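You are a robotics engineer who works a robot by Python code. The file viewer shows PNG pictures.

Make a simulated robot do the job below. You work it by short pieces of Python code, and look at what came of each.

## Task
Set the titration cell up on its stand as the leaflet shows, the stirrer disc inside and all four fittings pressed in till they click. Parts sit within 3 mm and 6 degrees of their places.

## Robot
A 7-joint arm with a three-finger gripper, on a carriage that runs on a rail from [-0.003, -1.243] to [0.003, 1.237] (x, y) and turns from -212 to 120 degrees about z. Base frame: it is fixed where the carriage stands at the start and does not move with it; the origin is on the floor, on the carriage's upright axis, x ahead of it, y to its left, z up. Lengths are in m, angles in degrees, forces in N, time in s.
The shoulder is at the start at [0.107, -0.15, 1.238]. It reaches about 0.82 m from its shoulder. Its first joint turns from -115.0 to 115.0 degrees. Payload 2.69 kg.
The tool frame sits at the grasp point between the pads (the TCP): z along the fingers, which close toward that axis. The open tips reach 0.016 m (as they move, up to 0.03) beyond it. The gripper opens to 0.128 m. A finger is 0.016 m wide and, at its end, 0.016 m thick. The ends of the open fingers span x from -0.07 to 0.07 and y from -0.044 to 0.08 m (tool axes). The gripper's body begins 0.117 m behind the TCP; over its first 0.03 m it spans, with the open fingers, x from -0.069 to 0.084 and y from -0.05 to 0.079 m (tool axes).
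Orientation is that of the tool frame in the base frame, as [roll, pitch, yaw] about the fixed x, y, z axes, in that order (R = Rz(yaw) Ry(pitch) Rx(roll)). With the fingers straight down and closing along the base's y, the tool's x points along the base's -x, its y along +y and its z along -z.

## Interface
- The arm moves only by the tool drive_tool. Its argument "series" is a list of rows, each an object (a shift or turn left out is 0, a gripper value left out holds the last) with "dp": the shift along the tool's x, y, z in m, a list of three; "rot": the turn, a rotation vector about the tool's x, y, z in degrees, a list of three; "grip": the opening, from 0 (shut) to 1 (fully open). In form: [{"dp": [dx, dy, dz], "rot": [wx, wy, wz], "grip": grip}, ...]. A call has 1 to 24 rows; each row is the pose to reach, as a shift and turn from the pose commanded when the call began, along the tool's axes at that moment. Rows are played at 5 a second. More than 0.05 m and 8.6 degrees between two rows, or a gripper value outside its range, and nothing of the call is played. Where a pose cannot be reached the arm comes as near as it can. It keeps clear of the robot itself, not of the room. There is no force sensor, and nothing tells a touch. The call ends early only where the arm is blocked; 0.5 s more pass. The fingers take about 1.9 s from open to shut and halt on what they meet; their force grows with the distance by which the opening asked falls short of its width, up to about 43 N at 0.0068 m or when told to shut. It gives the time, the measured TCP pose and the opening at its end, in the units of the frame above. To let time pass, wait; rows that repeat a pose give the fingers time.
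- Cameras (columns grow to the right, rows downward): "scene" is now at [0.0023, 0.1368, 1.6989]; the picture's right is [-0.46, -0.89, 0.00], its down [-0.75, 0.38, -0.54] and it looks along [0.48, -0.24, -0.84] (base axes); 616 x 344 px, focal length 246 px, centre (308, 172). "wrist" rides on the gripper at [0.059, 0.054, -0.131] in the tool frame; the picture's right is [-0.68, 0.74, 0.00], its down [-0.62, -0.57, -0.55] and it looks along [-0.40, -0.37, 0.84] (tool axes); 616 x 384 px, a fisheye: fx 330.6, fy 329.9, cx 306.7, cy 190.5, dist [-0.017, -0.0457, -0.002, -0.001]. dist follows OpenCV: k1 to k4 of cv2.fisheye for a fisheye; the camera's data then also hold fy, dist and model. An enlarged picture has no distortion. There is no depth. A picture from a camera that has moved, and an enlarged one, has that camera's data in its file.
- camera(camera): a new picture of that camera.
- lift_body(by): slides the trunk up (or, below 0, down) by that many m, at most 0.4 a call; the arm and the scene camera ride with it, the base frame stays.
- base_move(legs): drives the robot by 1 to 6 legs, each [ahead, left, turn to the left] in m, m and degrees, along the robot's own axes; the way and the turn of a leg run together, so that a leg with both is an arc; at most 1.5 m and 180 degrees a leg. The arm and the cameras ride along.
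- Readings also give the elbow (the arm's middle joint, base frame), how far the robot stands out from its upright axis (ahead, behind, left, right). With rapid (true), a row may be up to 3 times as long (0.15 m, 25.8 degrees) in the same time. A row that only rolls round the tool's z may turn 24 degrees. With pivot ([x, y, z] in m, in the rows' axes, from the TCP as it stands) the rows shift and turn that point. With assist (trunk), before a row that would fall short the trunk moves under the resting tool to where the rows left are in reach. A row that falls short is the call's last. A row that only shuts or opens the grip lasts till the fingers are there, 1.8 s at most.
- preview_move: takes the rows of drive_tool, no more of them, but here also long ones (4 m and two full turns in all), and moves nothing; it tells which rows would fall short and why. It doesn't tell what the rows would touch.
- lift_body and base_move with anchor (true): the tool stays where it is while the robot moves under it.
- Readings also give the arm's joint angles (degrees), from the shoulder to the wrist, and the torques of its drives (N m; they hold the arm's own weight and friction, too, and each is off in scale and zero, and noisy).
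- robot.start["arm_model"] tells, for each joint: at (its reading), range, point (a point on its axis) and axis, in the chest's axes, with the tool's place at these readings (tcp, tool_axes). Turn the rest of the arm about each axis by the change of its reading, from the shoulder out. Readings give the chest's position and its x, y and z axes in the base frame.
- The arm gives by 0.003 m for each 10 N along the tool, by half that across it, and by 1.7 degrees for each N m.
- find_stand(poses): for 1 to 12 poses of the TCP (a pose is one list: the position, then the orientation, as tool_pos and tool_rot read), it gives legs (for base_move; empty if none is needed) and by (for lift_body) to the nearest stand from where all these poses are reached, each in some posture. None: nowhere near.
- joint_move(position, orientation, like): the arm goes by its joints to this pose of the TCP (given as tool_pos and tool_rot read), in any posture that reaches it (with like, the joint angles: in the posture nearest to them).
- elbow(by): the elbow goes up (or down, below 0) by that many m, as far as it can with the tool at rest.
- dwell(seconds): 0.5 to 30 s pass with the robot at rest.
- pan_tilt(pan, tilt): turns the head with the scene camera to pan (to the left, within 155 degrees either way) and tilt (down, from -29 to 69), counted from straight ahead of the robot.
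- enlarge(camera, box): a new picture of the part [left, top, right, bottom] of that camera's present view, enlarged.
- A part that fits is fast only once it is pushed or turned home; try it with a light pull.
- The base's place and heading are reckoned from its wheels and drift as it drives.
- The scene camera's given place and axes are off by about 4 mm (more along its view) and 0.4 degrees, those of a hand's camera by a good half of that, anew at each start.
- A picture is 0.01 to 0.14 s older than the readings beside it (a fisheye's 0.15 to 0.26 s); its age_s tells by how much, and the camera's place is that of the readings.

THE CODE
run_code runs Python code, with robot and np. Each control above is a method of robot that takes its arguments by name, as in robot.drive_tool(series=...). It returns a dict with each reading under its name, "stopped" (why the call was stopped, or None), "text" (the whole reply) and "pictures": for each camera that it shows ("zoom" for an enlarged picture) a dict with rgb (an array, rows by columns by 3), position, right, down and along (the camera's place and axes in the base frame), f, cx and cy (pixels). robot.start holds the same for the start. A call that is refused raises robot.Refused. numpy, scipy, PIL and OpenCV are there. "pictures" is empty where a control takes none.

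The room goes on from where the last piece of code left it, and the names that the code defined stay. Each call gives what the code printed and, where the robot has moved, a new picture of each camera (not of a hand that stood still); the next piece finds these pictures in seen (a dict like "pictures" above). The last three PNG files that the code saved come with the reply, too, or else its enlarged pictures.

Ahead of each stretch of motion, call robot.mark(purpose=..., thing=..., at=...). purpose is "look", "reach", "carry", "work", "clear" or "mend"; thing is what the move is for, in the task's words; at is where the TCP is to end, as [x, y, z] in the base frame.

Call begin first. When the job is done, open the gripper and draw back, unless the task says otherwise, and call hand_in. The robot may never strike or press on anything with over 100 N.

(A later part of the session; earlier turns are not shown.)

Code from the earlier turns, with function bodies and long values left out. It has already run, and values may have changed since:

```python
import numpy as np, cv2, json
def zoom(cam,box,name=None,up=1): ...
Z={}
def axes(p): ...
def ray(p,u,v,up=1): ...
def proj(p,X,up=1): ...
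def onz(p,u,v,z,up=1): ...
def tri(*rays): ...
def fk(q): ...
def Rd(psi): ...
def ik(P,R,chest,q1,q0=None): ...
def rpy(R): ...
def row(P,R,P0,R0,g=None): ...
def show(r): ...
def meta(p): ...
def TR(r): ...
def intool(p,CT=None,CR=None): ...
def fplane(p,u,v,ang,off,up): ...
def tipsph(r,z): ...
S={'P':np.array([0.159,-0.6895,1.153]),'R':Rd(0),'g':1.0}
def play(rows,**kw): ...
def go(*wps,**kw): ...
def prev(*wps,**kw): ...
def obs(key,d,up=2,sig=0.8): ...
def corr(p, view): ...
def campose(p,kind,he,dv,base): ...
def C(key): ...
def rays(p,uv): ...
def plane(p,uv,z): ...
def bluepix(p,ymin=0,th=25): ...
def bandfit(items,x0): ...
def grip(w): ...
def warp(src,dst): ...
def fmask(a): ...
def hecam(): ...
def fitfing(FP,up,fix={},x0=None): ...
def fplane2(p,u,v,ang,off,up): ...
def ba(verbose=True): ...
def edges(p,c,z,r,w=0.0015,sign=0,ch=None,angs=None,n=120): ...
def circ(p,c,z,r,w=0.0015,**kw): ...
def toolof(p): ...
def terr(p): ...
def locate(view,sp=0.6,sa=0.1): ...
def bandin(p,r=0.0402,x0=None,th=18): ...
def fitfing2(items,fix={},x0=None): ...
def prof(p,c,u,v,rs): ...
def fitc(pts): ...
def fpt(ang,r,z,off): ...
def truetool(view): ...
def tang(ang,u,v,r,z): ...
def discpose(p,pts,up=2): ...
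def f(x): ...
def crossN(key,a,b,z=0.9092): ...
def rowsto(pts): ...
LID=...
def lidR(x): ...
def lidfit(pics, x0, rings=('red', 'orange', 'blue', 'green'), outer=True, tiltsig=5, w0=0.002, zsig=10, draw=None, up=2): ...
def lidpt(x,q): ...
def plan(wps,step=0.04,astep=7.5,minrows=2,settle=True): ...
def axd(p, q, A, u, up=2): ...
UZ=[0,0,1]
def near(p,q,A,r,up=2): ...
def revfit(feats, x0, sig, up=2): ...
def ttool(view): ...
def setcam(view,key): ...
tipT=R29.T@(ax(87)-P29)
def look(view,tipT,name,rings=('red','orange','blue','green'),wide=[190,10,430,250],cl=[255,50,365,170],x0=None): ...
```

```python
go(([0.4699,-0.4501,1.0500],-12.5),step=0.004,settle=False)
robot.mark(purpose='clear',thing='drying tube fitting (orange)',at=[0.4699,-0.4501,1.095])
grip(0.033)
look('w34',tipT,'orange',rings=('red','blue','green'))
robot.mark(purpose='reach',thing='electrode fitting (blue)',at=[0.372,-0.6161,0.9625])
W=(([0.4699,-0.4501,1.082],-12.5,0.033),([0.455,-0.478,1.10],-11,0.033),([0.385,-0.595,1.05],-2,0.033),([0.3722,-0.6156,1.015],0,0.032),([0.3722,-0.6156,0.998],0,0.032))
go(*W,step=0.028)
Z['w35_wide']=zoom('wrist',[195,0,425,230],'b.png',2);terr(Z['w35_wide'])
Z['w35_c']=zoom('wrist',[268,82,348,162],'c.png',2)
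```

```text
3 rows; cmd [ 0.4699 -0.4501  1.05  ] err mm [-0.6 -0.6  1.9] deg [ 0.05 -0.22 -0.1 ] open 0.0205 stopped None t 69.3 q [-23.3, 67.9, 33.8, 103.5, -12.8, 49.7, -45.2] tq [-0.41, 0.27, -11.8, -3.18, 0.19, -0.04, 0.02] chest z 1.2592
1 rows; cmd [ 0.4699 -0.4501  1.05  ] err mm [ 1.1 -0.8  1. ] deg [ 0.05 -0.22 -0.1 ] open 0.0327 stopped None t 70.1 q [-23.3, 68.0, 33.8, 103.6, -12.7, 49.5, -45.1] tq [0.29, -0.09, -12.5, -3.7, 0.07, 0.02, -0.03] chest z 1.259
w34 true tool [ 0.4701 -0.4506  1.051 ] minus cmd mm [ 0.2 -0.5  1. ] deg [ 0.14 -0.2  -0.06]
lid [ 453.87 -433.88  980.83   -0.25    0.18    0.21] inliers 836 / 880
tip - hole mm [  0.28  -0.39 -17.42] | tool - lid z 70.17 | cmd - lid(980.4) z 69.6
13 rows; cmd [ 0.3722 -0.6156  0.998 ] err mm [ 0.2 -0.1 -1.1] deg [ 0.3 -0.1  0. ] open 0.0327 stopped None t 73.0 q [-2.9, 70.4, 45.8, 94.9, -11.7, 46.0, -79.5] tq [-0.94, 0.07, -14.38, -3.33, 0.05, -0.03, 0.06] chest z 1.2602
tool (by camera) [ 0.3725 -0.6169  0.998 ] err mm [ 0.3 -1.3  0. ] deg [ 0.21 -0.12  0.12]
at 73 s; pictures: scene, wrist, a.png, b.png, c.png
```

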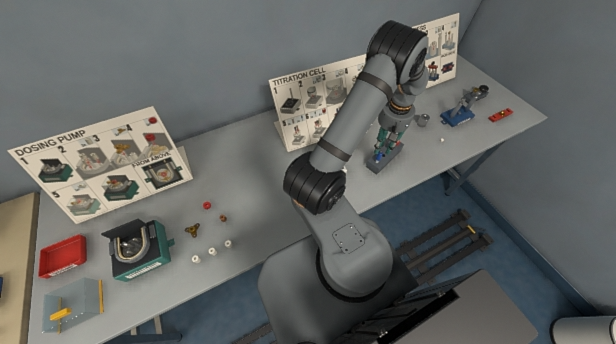

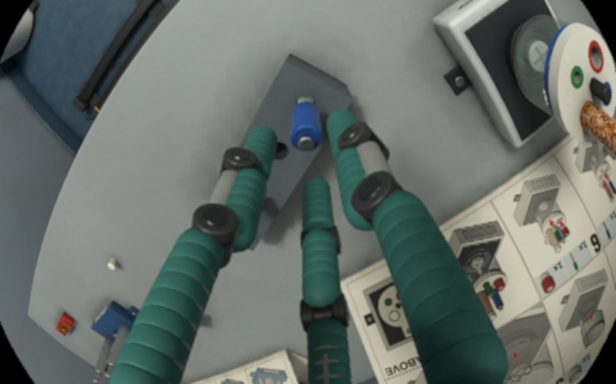

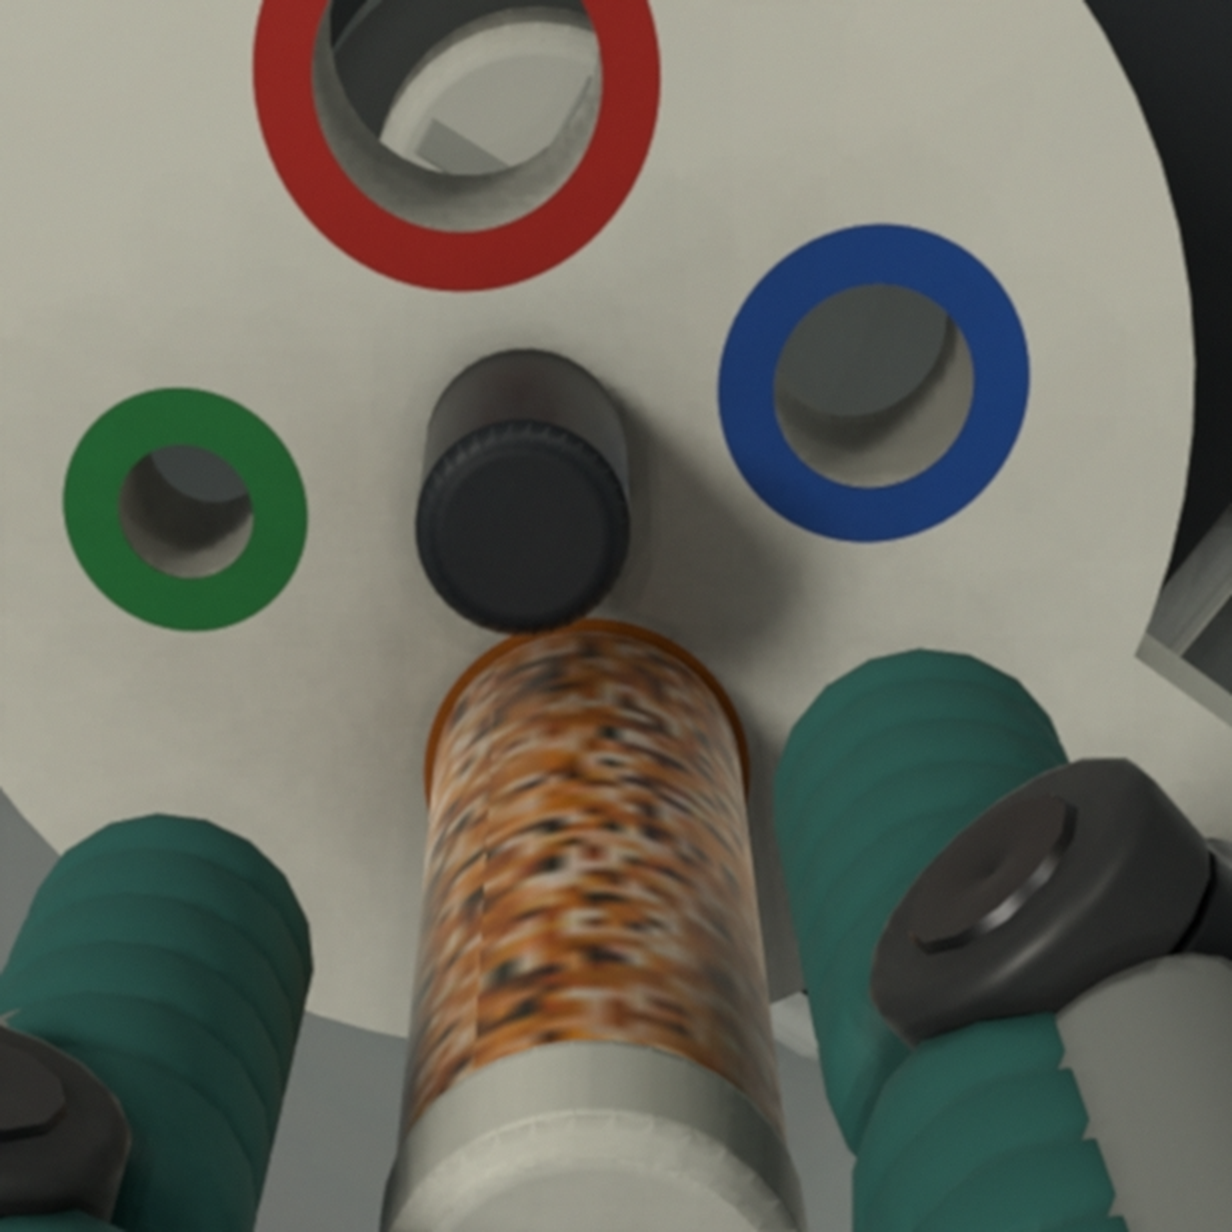

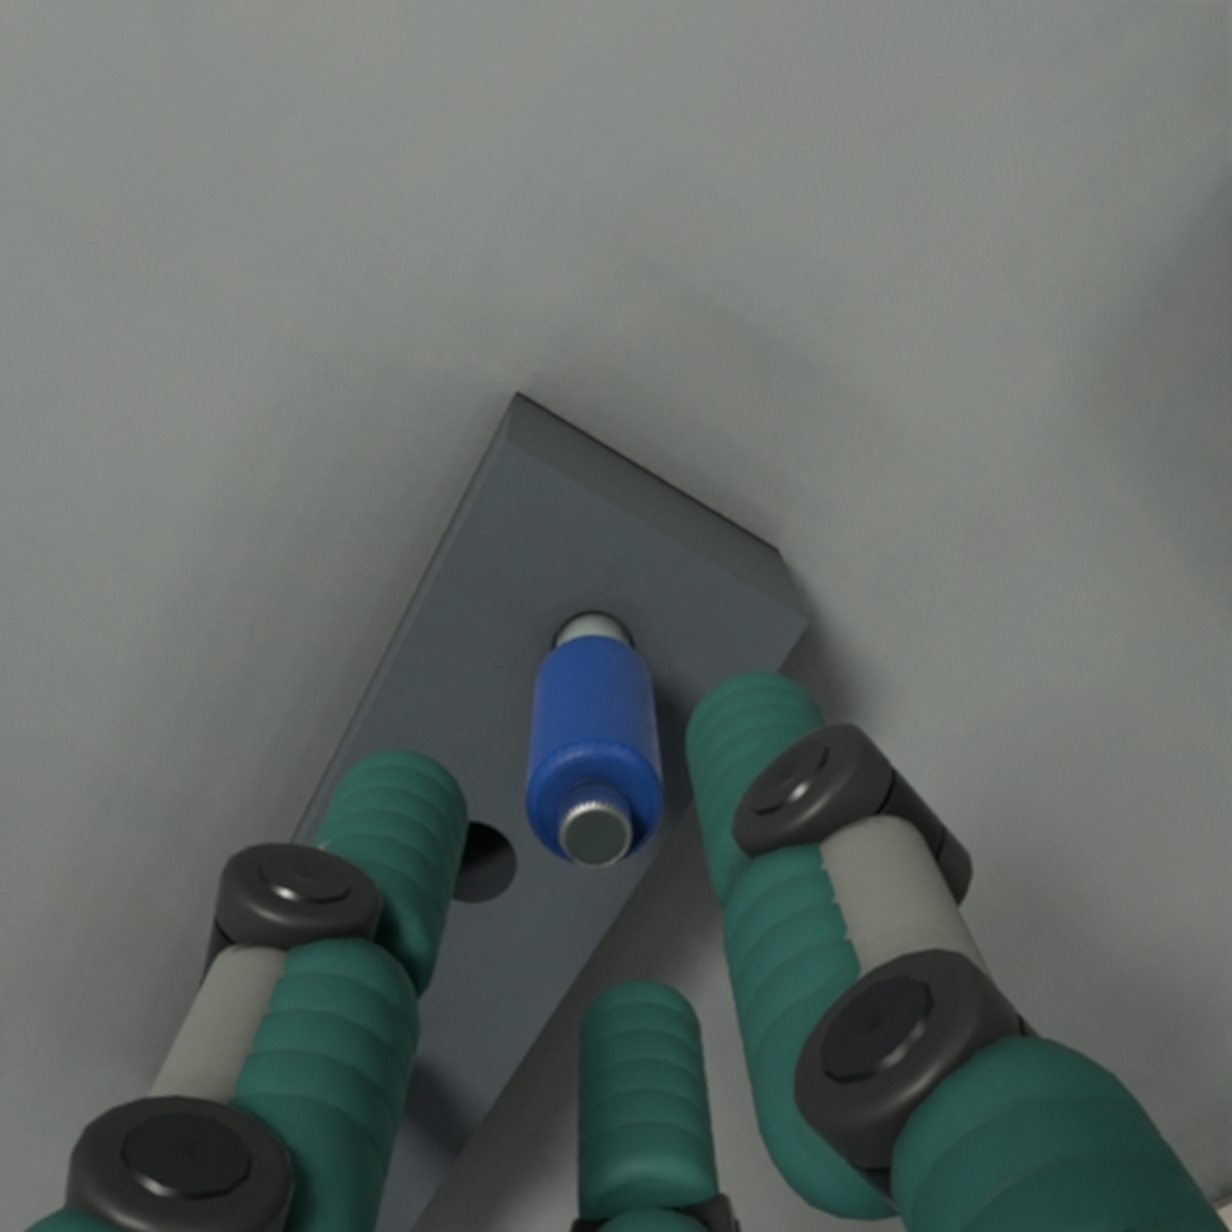

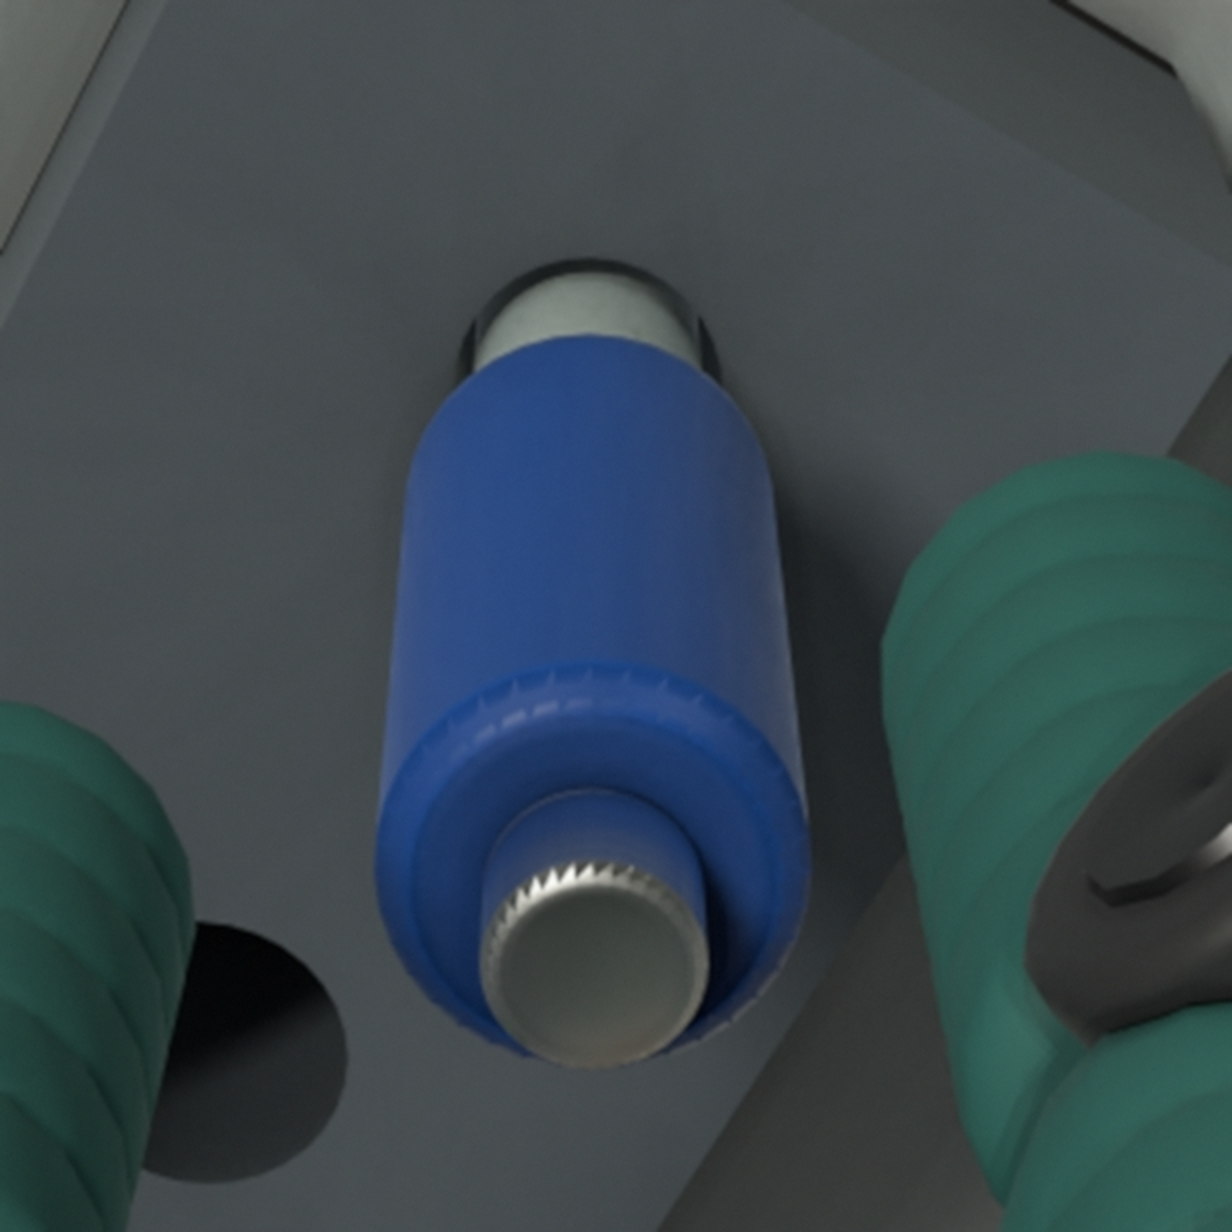

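```python
obs('w35_wide',dict(rk1=(505,441),rk2=(809,624),rb1=(518,392),rb2=(779,549)))
obs('w35_c',dict(btop=(594,972)))
locate('w35',1.2,0.06);Pt,Rt=truetool('w35')
p=C('w35_c');B=onz(p,594,972,0.9646,2);print('btop',B,'minus tool',(B-Pt)*1000)
print([axd(p,q,B,UZ) for q in [(405,500),(775,500),(380,820),(805,820),(481,950),(709,950),(474,360),(701,350)]])
print('shoulder',near(p,(590,334),B,0.00875),'pin base',near(p,(592,788),B,0.0045),'body top edge',near(p,(591,662),B,0.00875))
```

```text
w35 dv [0.86 0.61 0.83 0.01 0.   0.  ] res [ 0.6 -0.4 -0.4 -1.8  0.2 -0.2 -0.3  0.8  0.   0.4]
w35 true tool [ 0.3733 -0.6166  0.9989] minus cmd mm [ 1.1 -1.   0.9] deg [ 0.22 -0.12  0.13]
btop [ 0.372  -0.616   0.9646] minus tool [ -1.2533   0.5201 -34.3426]
[(9.07, -50.9), (-9.01, -50.6), (8.92, -12.6), (-8.88, -12.3), (4.49, -1.6), (-4.58, -1.4), (6.11, -73.8), (-5.94, -75.2)]
shoulder 0.9125 pin base 0.9569 body top edge 0.9542
at 73 s; pictures: none, as the robot has not moved
```

```python
go(([0.3713,-0.6152,0.9638],0,0.029),step=0.015)
grip(0.008)
Z['w36_c']=zoom('wrist',[250,75,370,195],'a.png',2);terr(Z['w36_c'])
```

```text
6 rows; cmd [ 0.3713 -0.6152  0.9638] err mm [ 0.5 -1.5  0.2] deg [0.3 0.  0. ] open 0.0292 stopped None t 74.4 q [-3.4, 71.1, 50.5, 94.7, -10.3, 40.7, -78.2] tq [0.37, -0.06, -14.38, -3.31, -0.1, 0.06, 0.04] chest z 1.2602
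1 rows; cmd [ 0.3713 -0.6152  0.9638] err mm [ 0.5 -1.5  0.1] deg [0.3 0.  0. ] open 0.0176 stopped None t 75.6 q [-3.4, 71.1, 50.5, 94.7, -10.3, 40.6, -78.1] tq [-0.13, -0.07, -14.29, -3.09, 0.04, 0.02, -0.02] chest z 1.2602
tool (by camera) [ 0.3719 -0.6165  0.9642] err mm [ 0.6 -1.3  0.4] deg [ 0.31 -0.01  0.06]
at 76 s; pictures: scene, wrist, a.png
```

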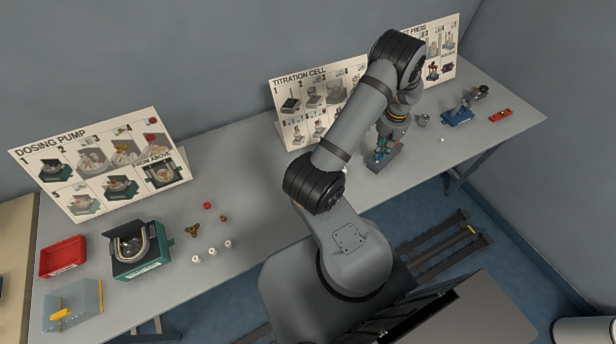

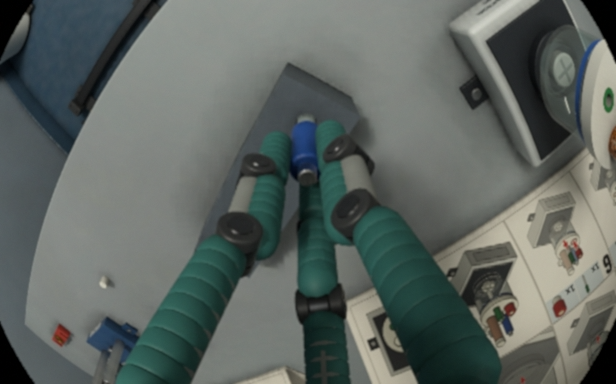

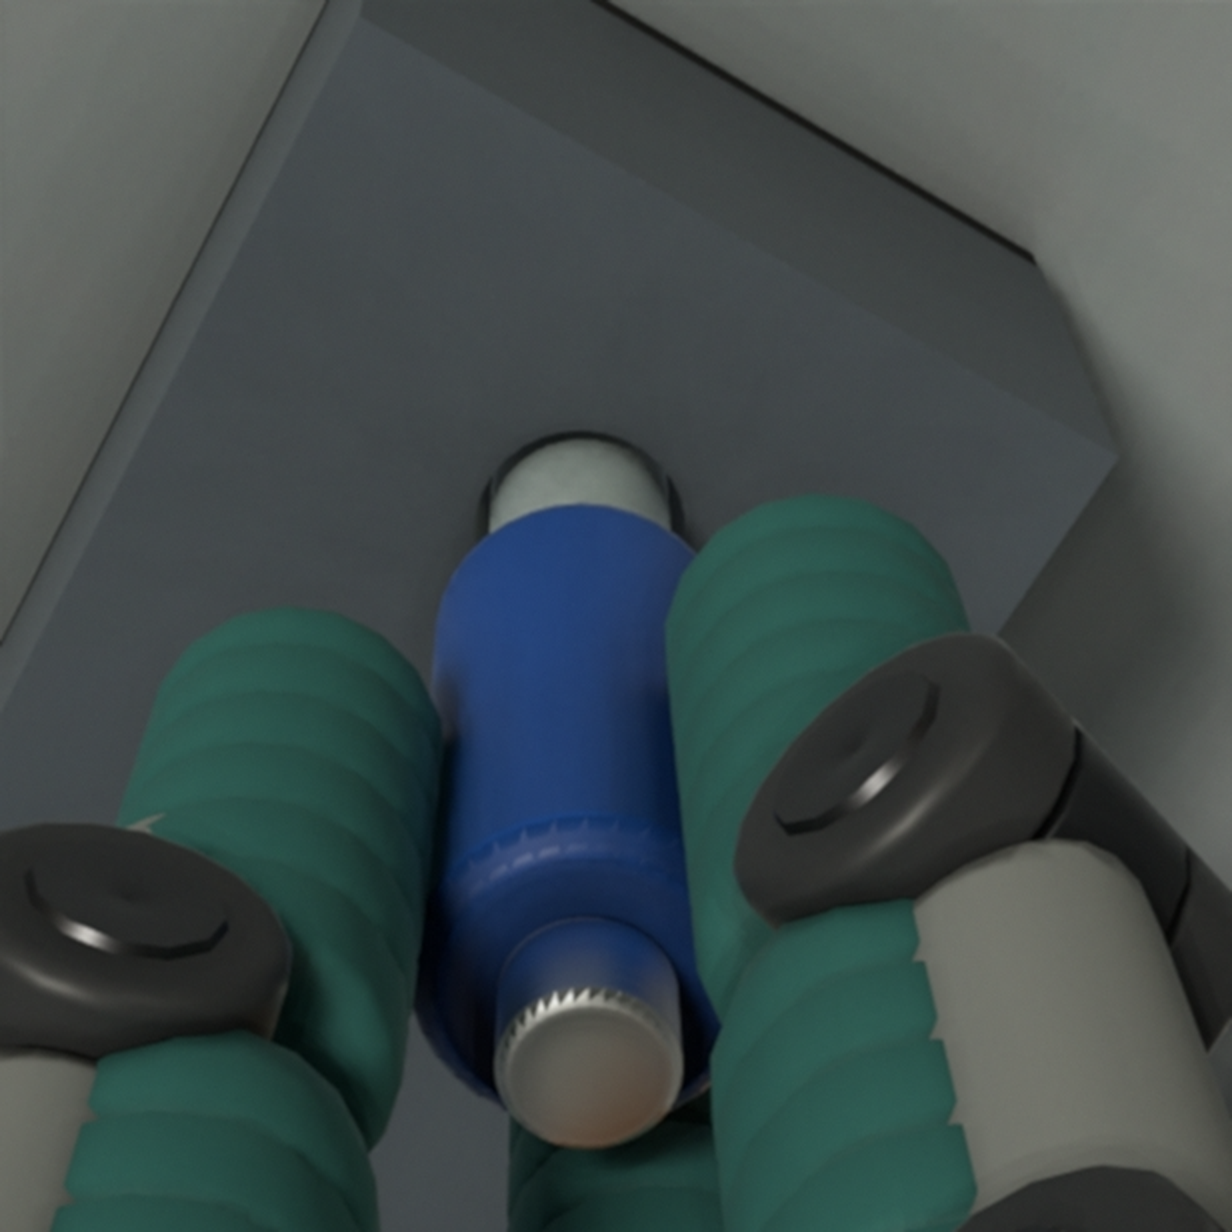

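```python
def go2(wps,tail,step=0.028):
    rows=plan(wps,step=step,settle=False);P,R,g=rows[-1]
    rows+=[(P+[0,0,-d],R,g) for d in tail]
    return play(rows)
robot.mark(purpose='carry',thing='electrode fitting (blue)',at=[0.4700,-0.418,1.032])
go2((([0.3713,-0.6152,1.018],0),([0.38,-0.585,1.09],0),([0.415,-0.465,1.128],0),([0.443,-0.42,1.126],0),([0.4696,-0.4175,1.116],0)),[0.007,0.013,0.017,0.018])
Z['w37_wide']=zoom('wrist',[190,10,430,250],'a.png',2);terr(Z['w37_wide'])
Z['w37_c']=zoom('wrist',[250,75,370,195],'b.png',2)
Z['s37_c']=zoom('scene',[305,110,360,170],'c.png',2)
```

```text
19 rows; cmd [ 0.4696 -0.4175  1.098 ] err mm [ 0.4 -1.3  0.1] deg [0.3 0.  0. ] open 0.0176 stopped None t 80.0 q [-23.5, 64.5, 24.8, 105.8, -15.2, 58.0, -56.6] tq [0.38, 0.25, -11.23, -3.74, 0.11, -0.03, -0.01] chest z 1.2569
tool (by camera) [ 0.4696 -0.4174  1.0974] err mm [ 0.   0.1 -0.6] deg [ 0.37 -0.03  0.26]
at 80 s; pictures: scene, wrist, a.png, b.png, c.png
```

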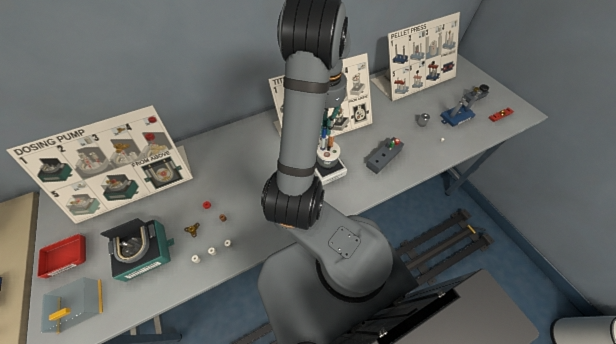

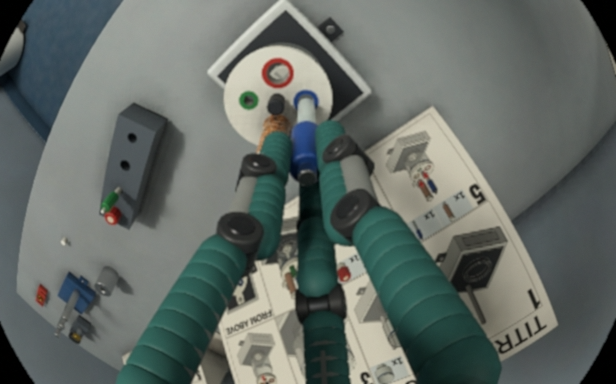

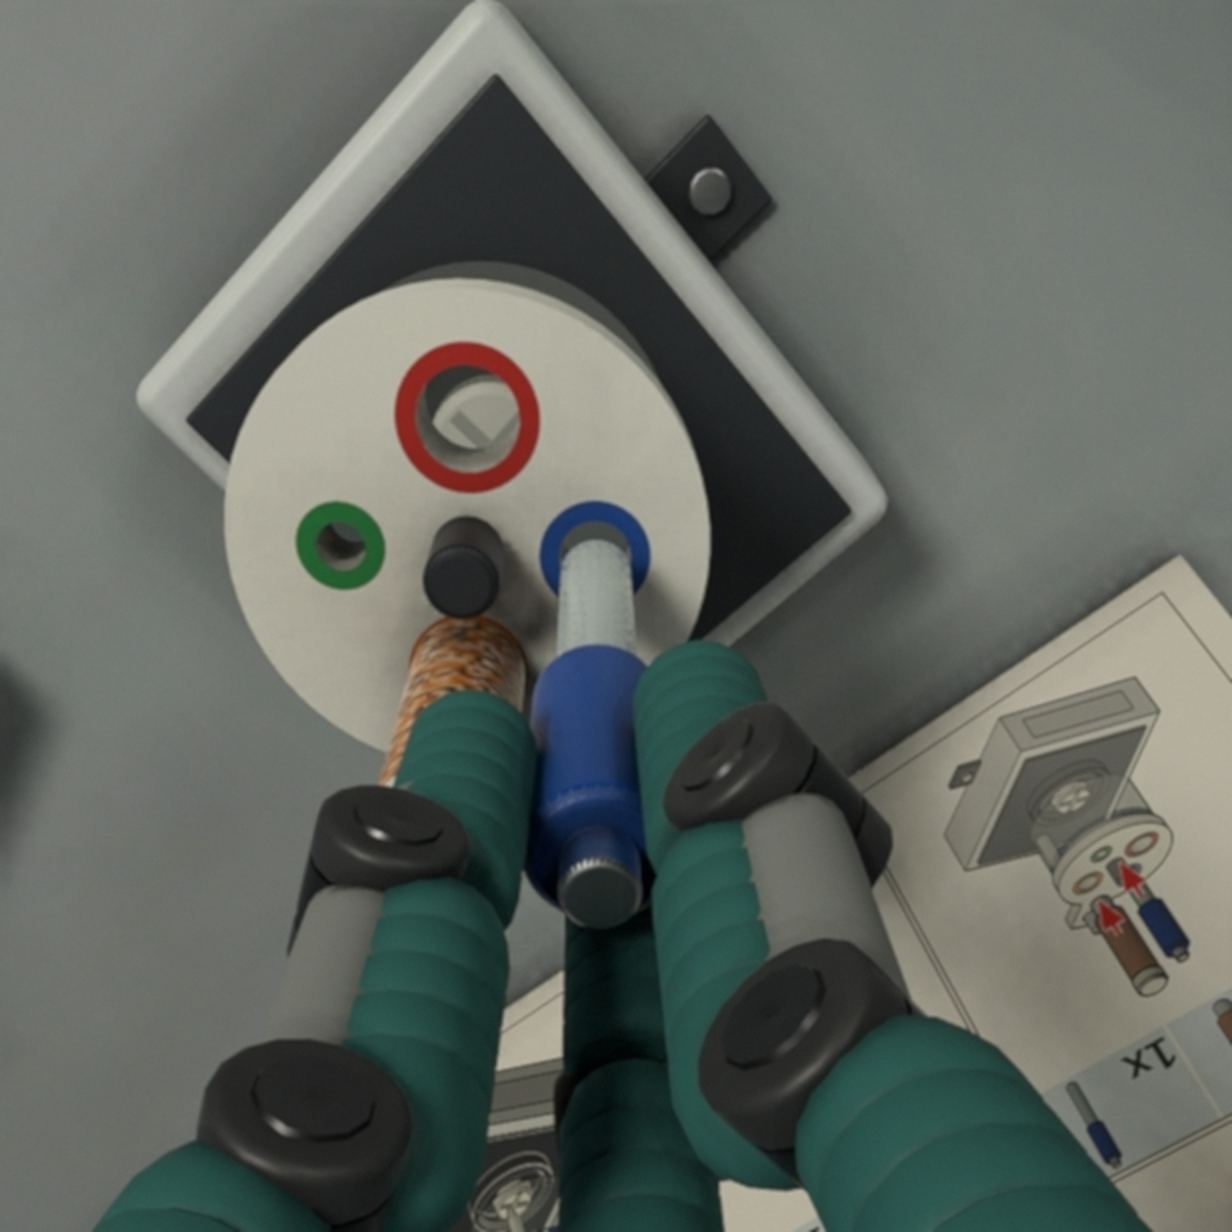

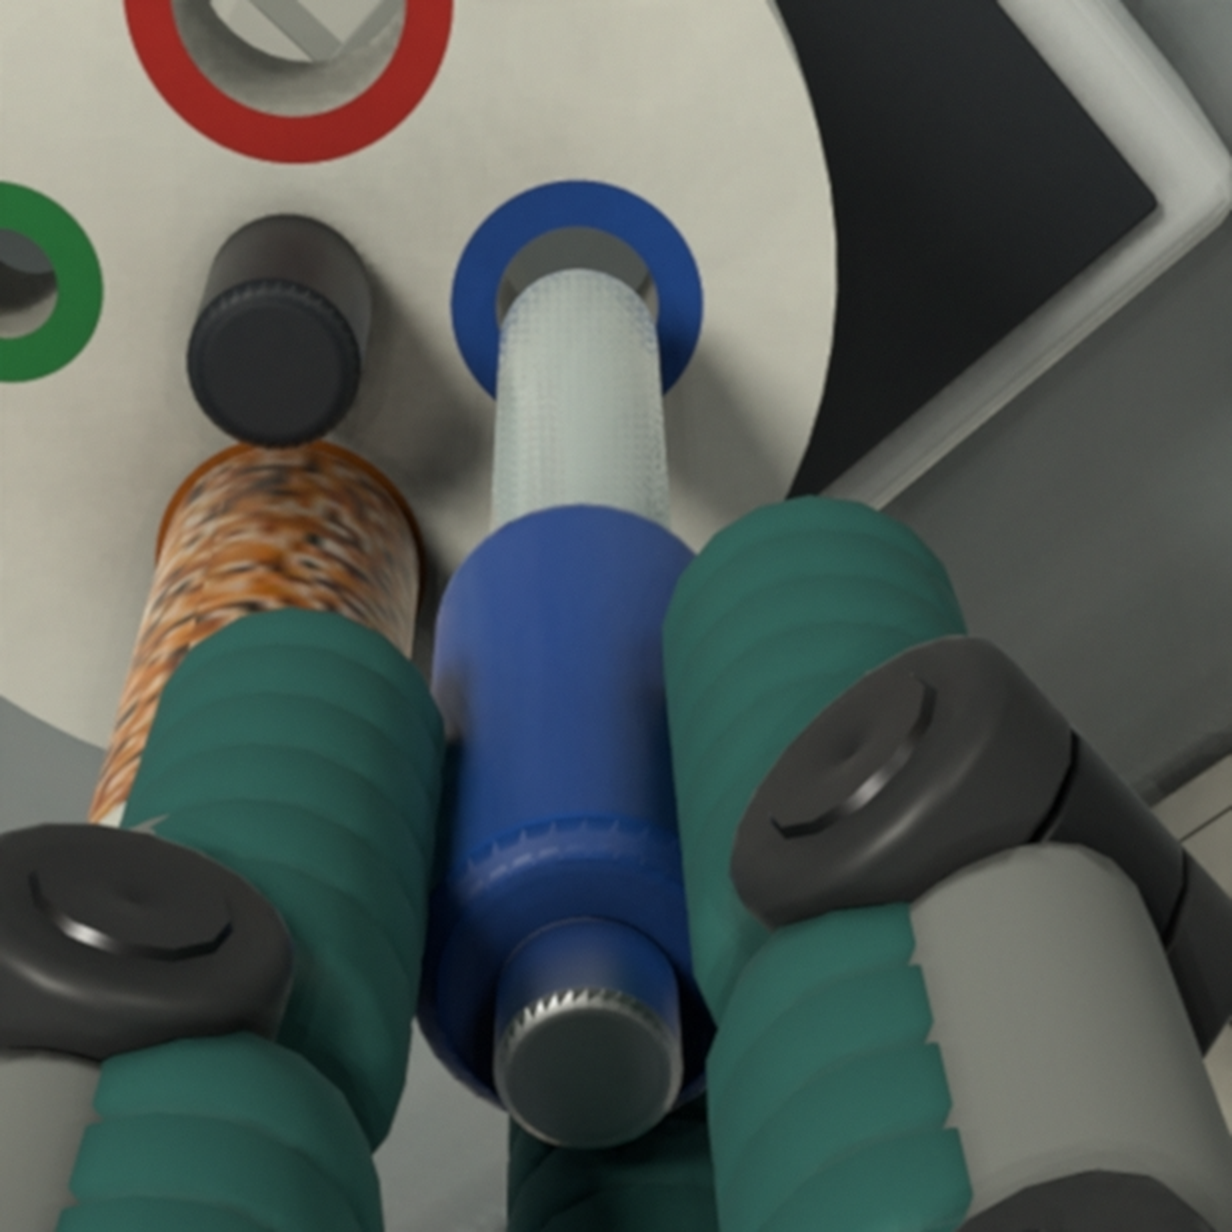

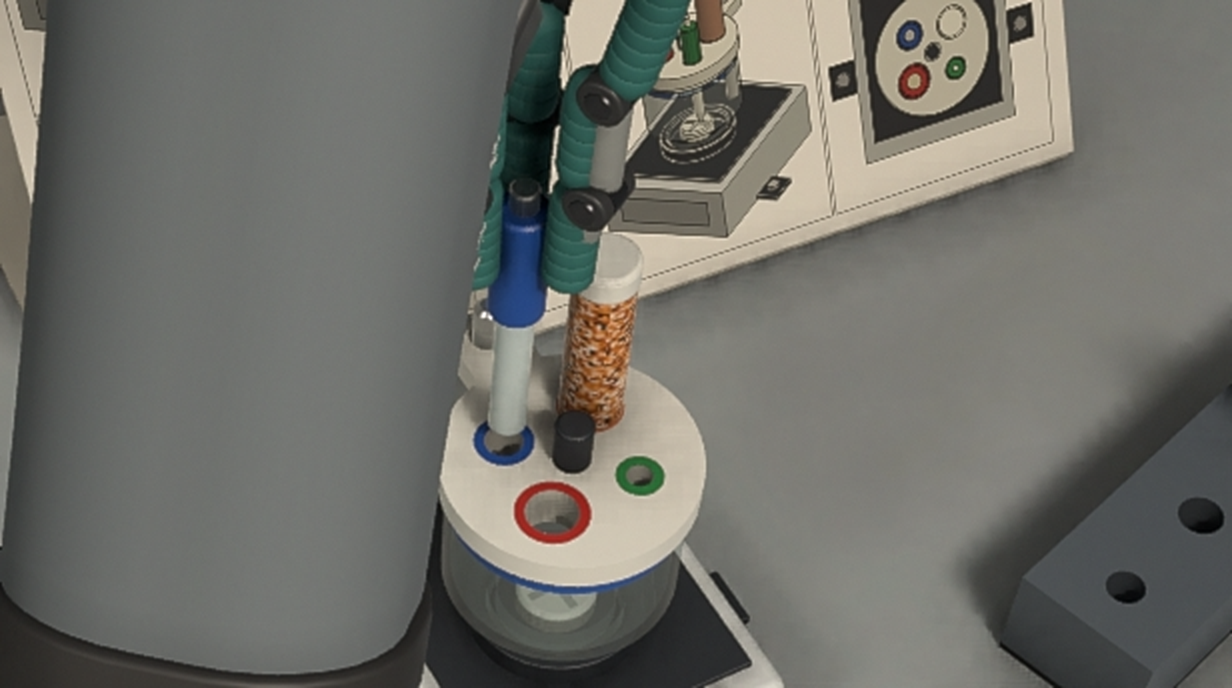

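```python
p=C('w35_c');sh=(0.9646-near(p,(590,334),B,0.00895))*1000;pb=(0.9646-near(p,(592,788),B,0.0045))*1000;print(sh,pb)
obs('w37_wide',dict(FL=(496,75),FR=(186,420),BL=(852,513),screw=(711,192),tab2=(708,115),tab1=(774,204)))
locate('w37',0.9,0.06);Pt,Rt=truetool('w37')
x37=lidfit([C('w37_wide'),C('w37_c')],[454.3,-434.3,980.5,0,0,0],rings=('red','blue','green'))
hole=lidpt(x37,LID['blue'][0]);print('hole',hole)
p=C('w37_c')
xb,ax=revfit([(p,'t',6.0,0,[(498,350),(659,345),(492,510),(669,510)]),(p,'t',4.52,0,[(494,1060),(683,1060)]),(p,'c',8.95,sh,[(582,504),(520,517),(475,545),(445,585),(640,516),(685,544)]),(p,'c',4.5,pb,[(587,916),(535,932),(640,932)])],np.r_[Pt*1000,0,0],[0.15,0.15,3,2,2])
for s_ in (104,106,108,110):
    revfit([(p,'c',6.0,s_,[(578,268),(540,278),(512,303),(615,278),(645,305)])],xb,[1e-3]*5)
print('tip-hole',(ax(110)-hole)*1000)
tipB=Rt.T@(ax(110)-Pt);print(tipB*1000)
ps=corr(Z['s37_c'],'sX');print('scene hole',proj(ps,hole,2),'tip',proj(ps,ax(108),2),'red',proj(ps,lidpt(x37,LID['red'][0]),2),'top',proj(ps,ax(0),2))
```

```text
51.49999999999999 7.70000000000004
w37 dv [ 0.95 -0.13  0.42 -0.01 -0.02 -0.  ] res [ 0.6  0.1 -0.7  0.1  0.2  0.2 -0.1  0.4  0.9  1.1 -0.7 -2.1]
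w37 true tool [ 0.4705 -0.4179  1.0979] minus cmd mm [ 0.9 -0.4 -0.1] deg [ 0.36 -0.05  0.25]
lid [ 454.5  -434.16  979.74   -0.09    0.02    0.21] inliers 563 / 700
hole [ 0.4705 -0.4182  0.9797]
rev [ 470.38 -417.94 1097.5    -0.1     0.02] res mm [ 0.04  0.18 -0.09 -0.03  0.03  0.07 -0.02 -0.02  0.11  0.21 -0.07 -0.03  0.05 -0.02 -0.01]
rev [ 470.38 -417.94 1097.5    -0.1     0.02] res mm [0.99 0.85 0.57 0.83 0.55]
rev [ 470.38 -417.94 1097.5    -0.1     0.02] res mm [0.37 0.29 0.19 0.28 0.2 ]
rev [ 470.38 -417.94 1097.5    -0.1     0.02] res mm [-0.24 -0.25 -0.15 -0.26 -0.1 ]
rev [ 470.38 -417.94 1097.5    -0.1     0.02] res mm [-0.86 -0.78 -0.43 -0.77 -0.35]
tip-hole [-0.3385  0.2827  7.8074]
[  0.4063  -0.7294 110.4389]
scene hole [[503.1722 444.1865]] tip [[504.3501 426.3788]] red [[551.6269 515.1082]] top [[521.9824 192.7919]]
at 80 s; pictures: none, as the robot has not moved
```

```python
robot.mark(purpose='work',thing='electrode fitting (blue)',at=[0.4699,-0.4177,1.028])
go(([0.4699,-0.4177,1.094],0),([0.4699,-0.4177,1.084],0),step=0.004)
look('w38',tipB,'blue',rings=('red','blue','green'));
```

```text
7 rows; cmd [ 0.4699 -0.4177  1.084 ] err mm [ 0.2 -2.1  0.9] deg [0.3 0.  0. ] open 0.0176 stopped None t 81.6 q [-23.9, 65.1, 26.5, 106.6, -14.3, 55.0, -55.8] tq [-0.24, 0.14, -11.07, -3.73, 0.11, -0.04, 0.03] chest z 1.2569
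w38 true tool [ 0.4697 -0.4181  1.0859] minus cmd mm [-0.2 -0.4  1.9] deg [ 0.33 -0.02  0.09]
lid [ 453.48 -433.53  981.23   -0.2     0.     -0.  ] inliers 656 / 790
tip - hole mm [-0.19 -0.56 -5.77] | tool - lid z 104.68 | cmd - lid(980.4) z 103.6
at 82 s; pictures: scene, wrist, a.png
```

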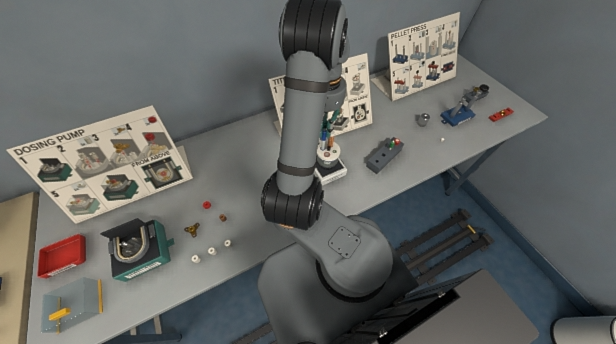

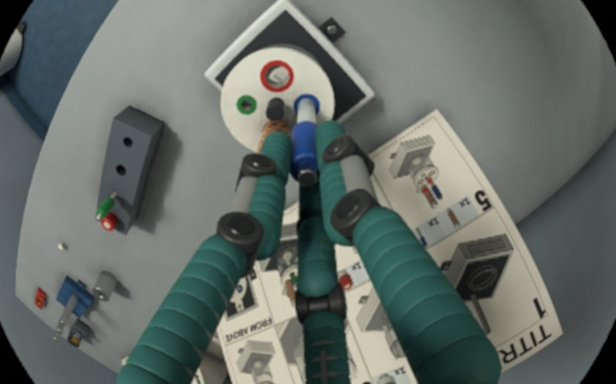

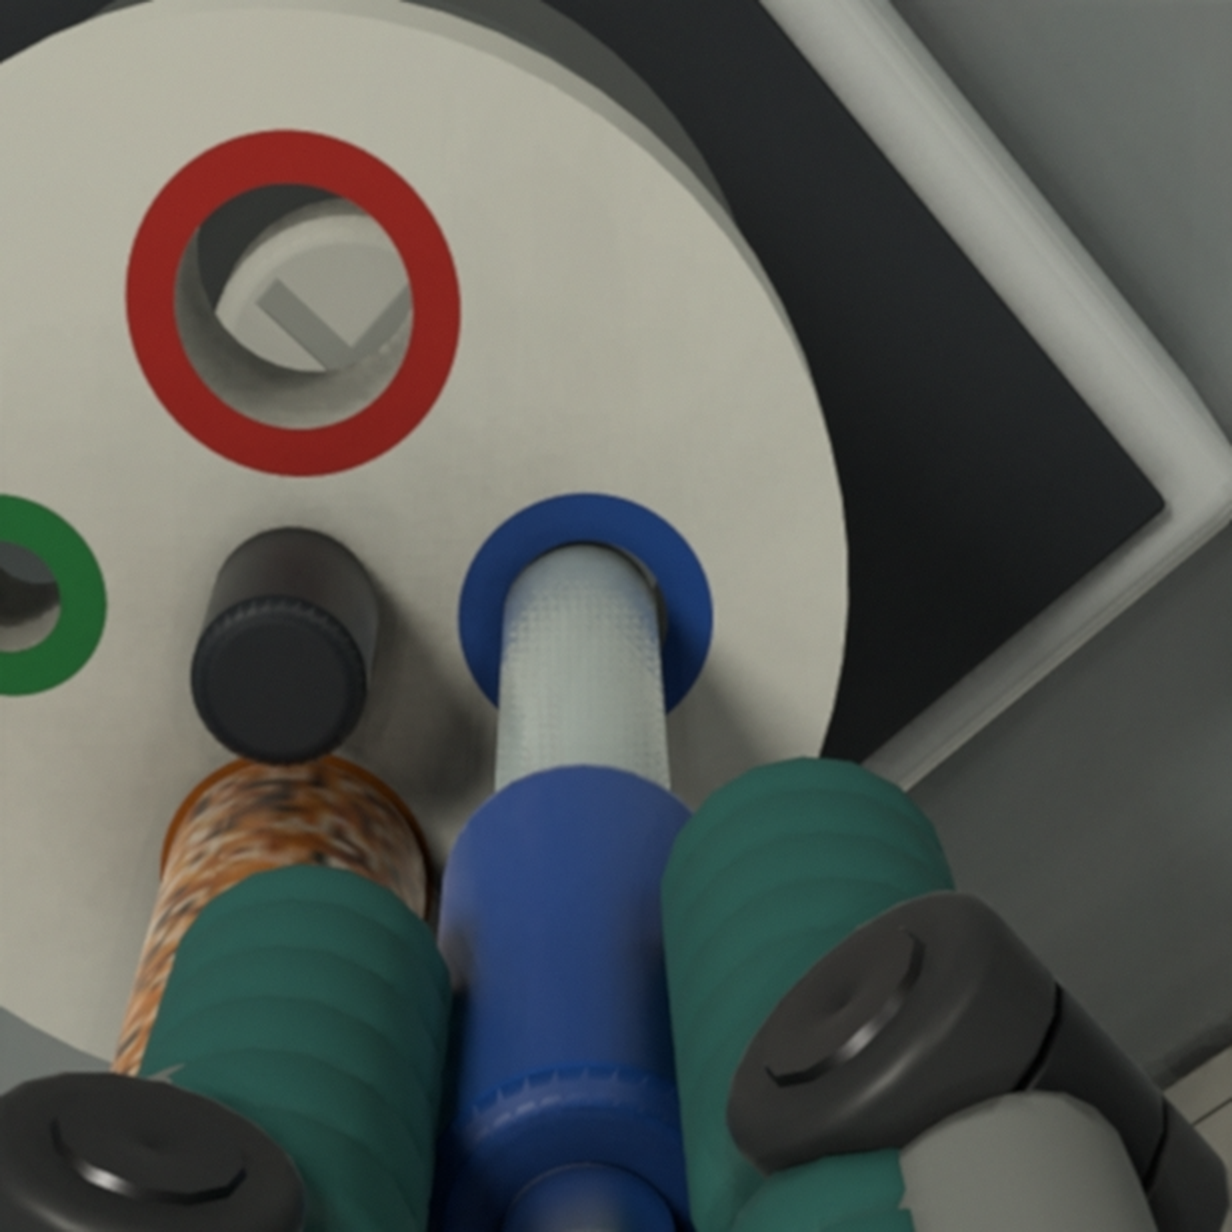

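```python
rows=plan((([0.4701,-0.4173,1.078],0),([0.4701,-0.4173,1.036],0)),step=0.009,settle=False)
rows+=rowsto([([0.4701,-0.4173,z],) for z in (1.033,1.030,1.0275,1.0262,1.026)])
play(rows)
look('w39',tipB,'blue',rings=('red','green'),cl=[245,70,365,190]);
```

```text
13 rows; cmd [ 0.4701 -0.4173  1.026 ] err mm [1.4 0.1 5.7] deg [0.2 0.  0. ] open 0.0176 stopped None t 84.3 q [-25.7, 66.7, 34.0, 108.7, -11.2, 43.6, -52.3] tq [0.1, 0.39, -7.79, -0.97, -0.1, -0.11, 0.03] chest z 1.2581
w39 true tool [ 0.4693 -0.4181  1.033 ] minus cmd mm [-0.8 -0.8  7. ] deg [ 0.13  0.02 -0.01]
lid [ 452.73 -433.97  981.49   -0.29   -0.25    0.17] inliers 455 / 501
tip - hole mm [  0.07  -0.54 -58.86] | tool - lid z 51.46 | cmd - lid(980.4) z 45.6
at 84 s; pictures: scene, wrist, a.png
```

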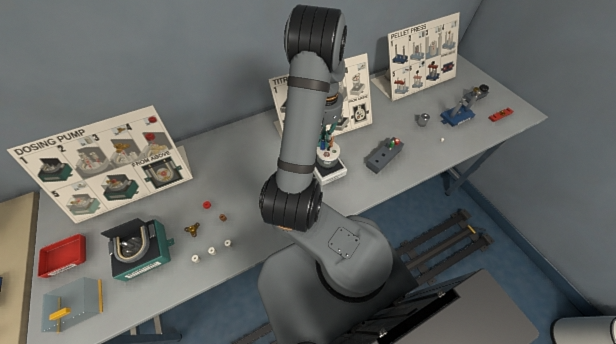

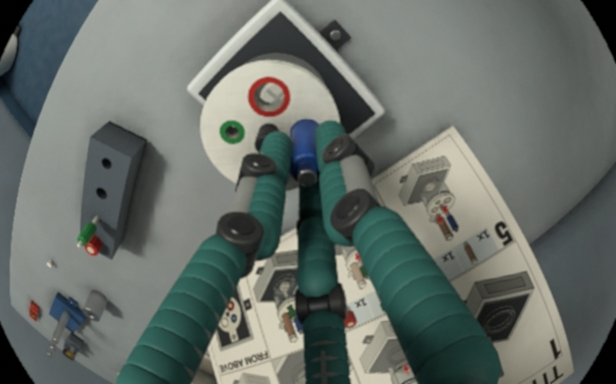

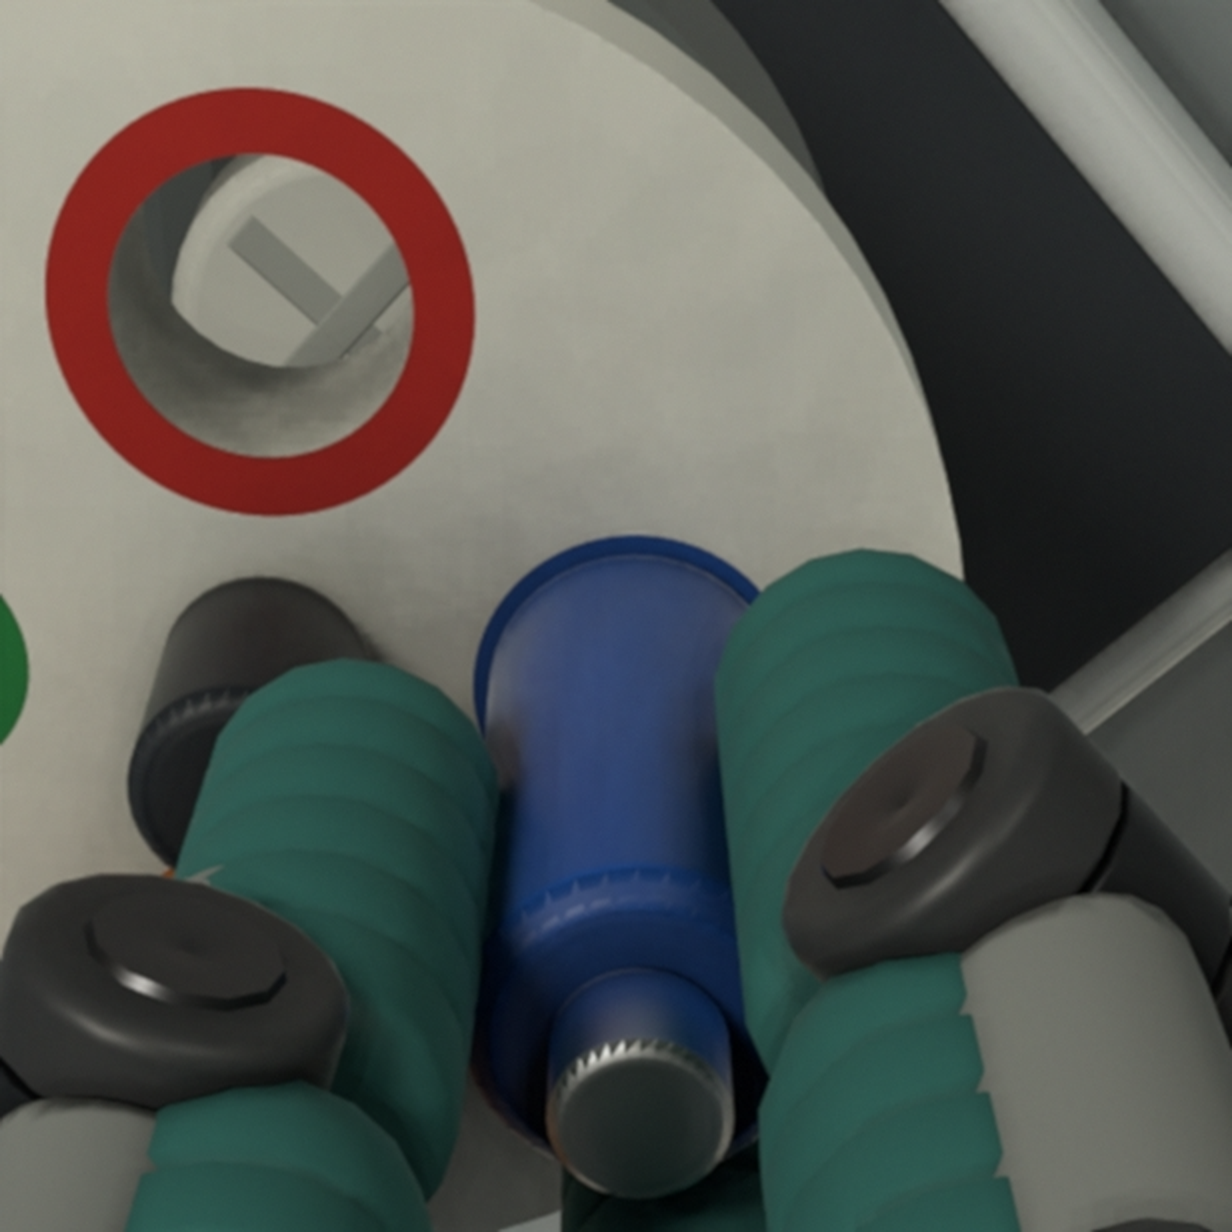

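```python
go(([0.4701,-0.4173,1.0345],0),step=0.004)
look('w40',tipB,'blue',rings=('red','green'),cl=[245,70,365,190]);
```

```text
6 rows; cmd [ 0.4701 -0.4173  1.0345] err mm [ 1.1  0.2 -1.6] deg [ 0.4 -0.  -0. ] open 0.0176 stopped None t 85.8 q [-25.5, 66.8, 33.4, 109.0, -10.9, 43.9, -52.9] tq [0.41, -0.18, -13.21, -4.06, -0.02, 0.15, -0.01] chest z 1.256
w40 true tool [ 0.4716 -0.4187  1.0345] minus cmd mm [ 1.5 -1.4  0. ] deg [ 0.47 -0.06  0.17]
lid [ 455.07 -434.26  982.93   -0.07    0.2    -0.01] inliers 464 / 502
tip - hole mm [  0.22  -0.22 -58.9 ] | tool - lid z 51.6 | cmd - lid(980.4) z 54.1
at 86 s; pictures: scene, wrist, a.png
```

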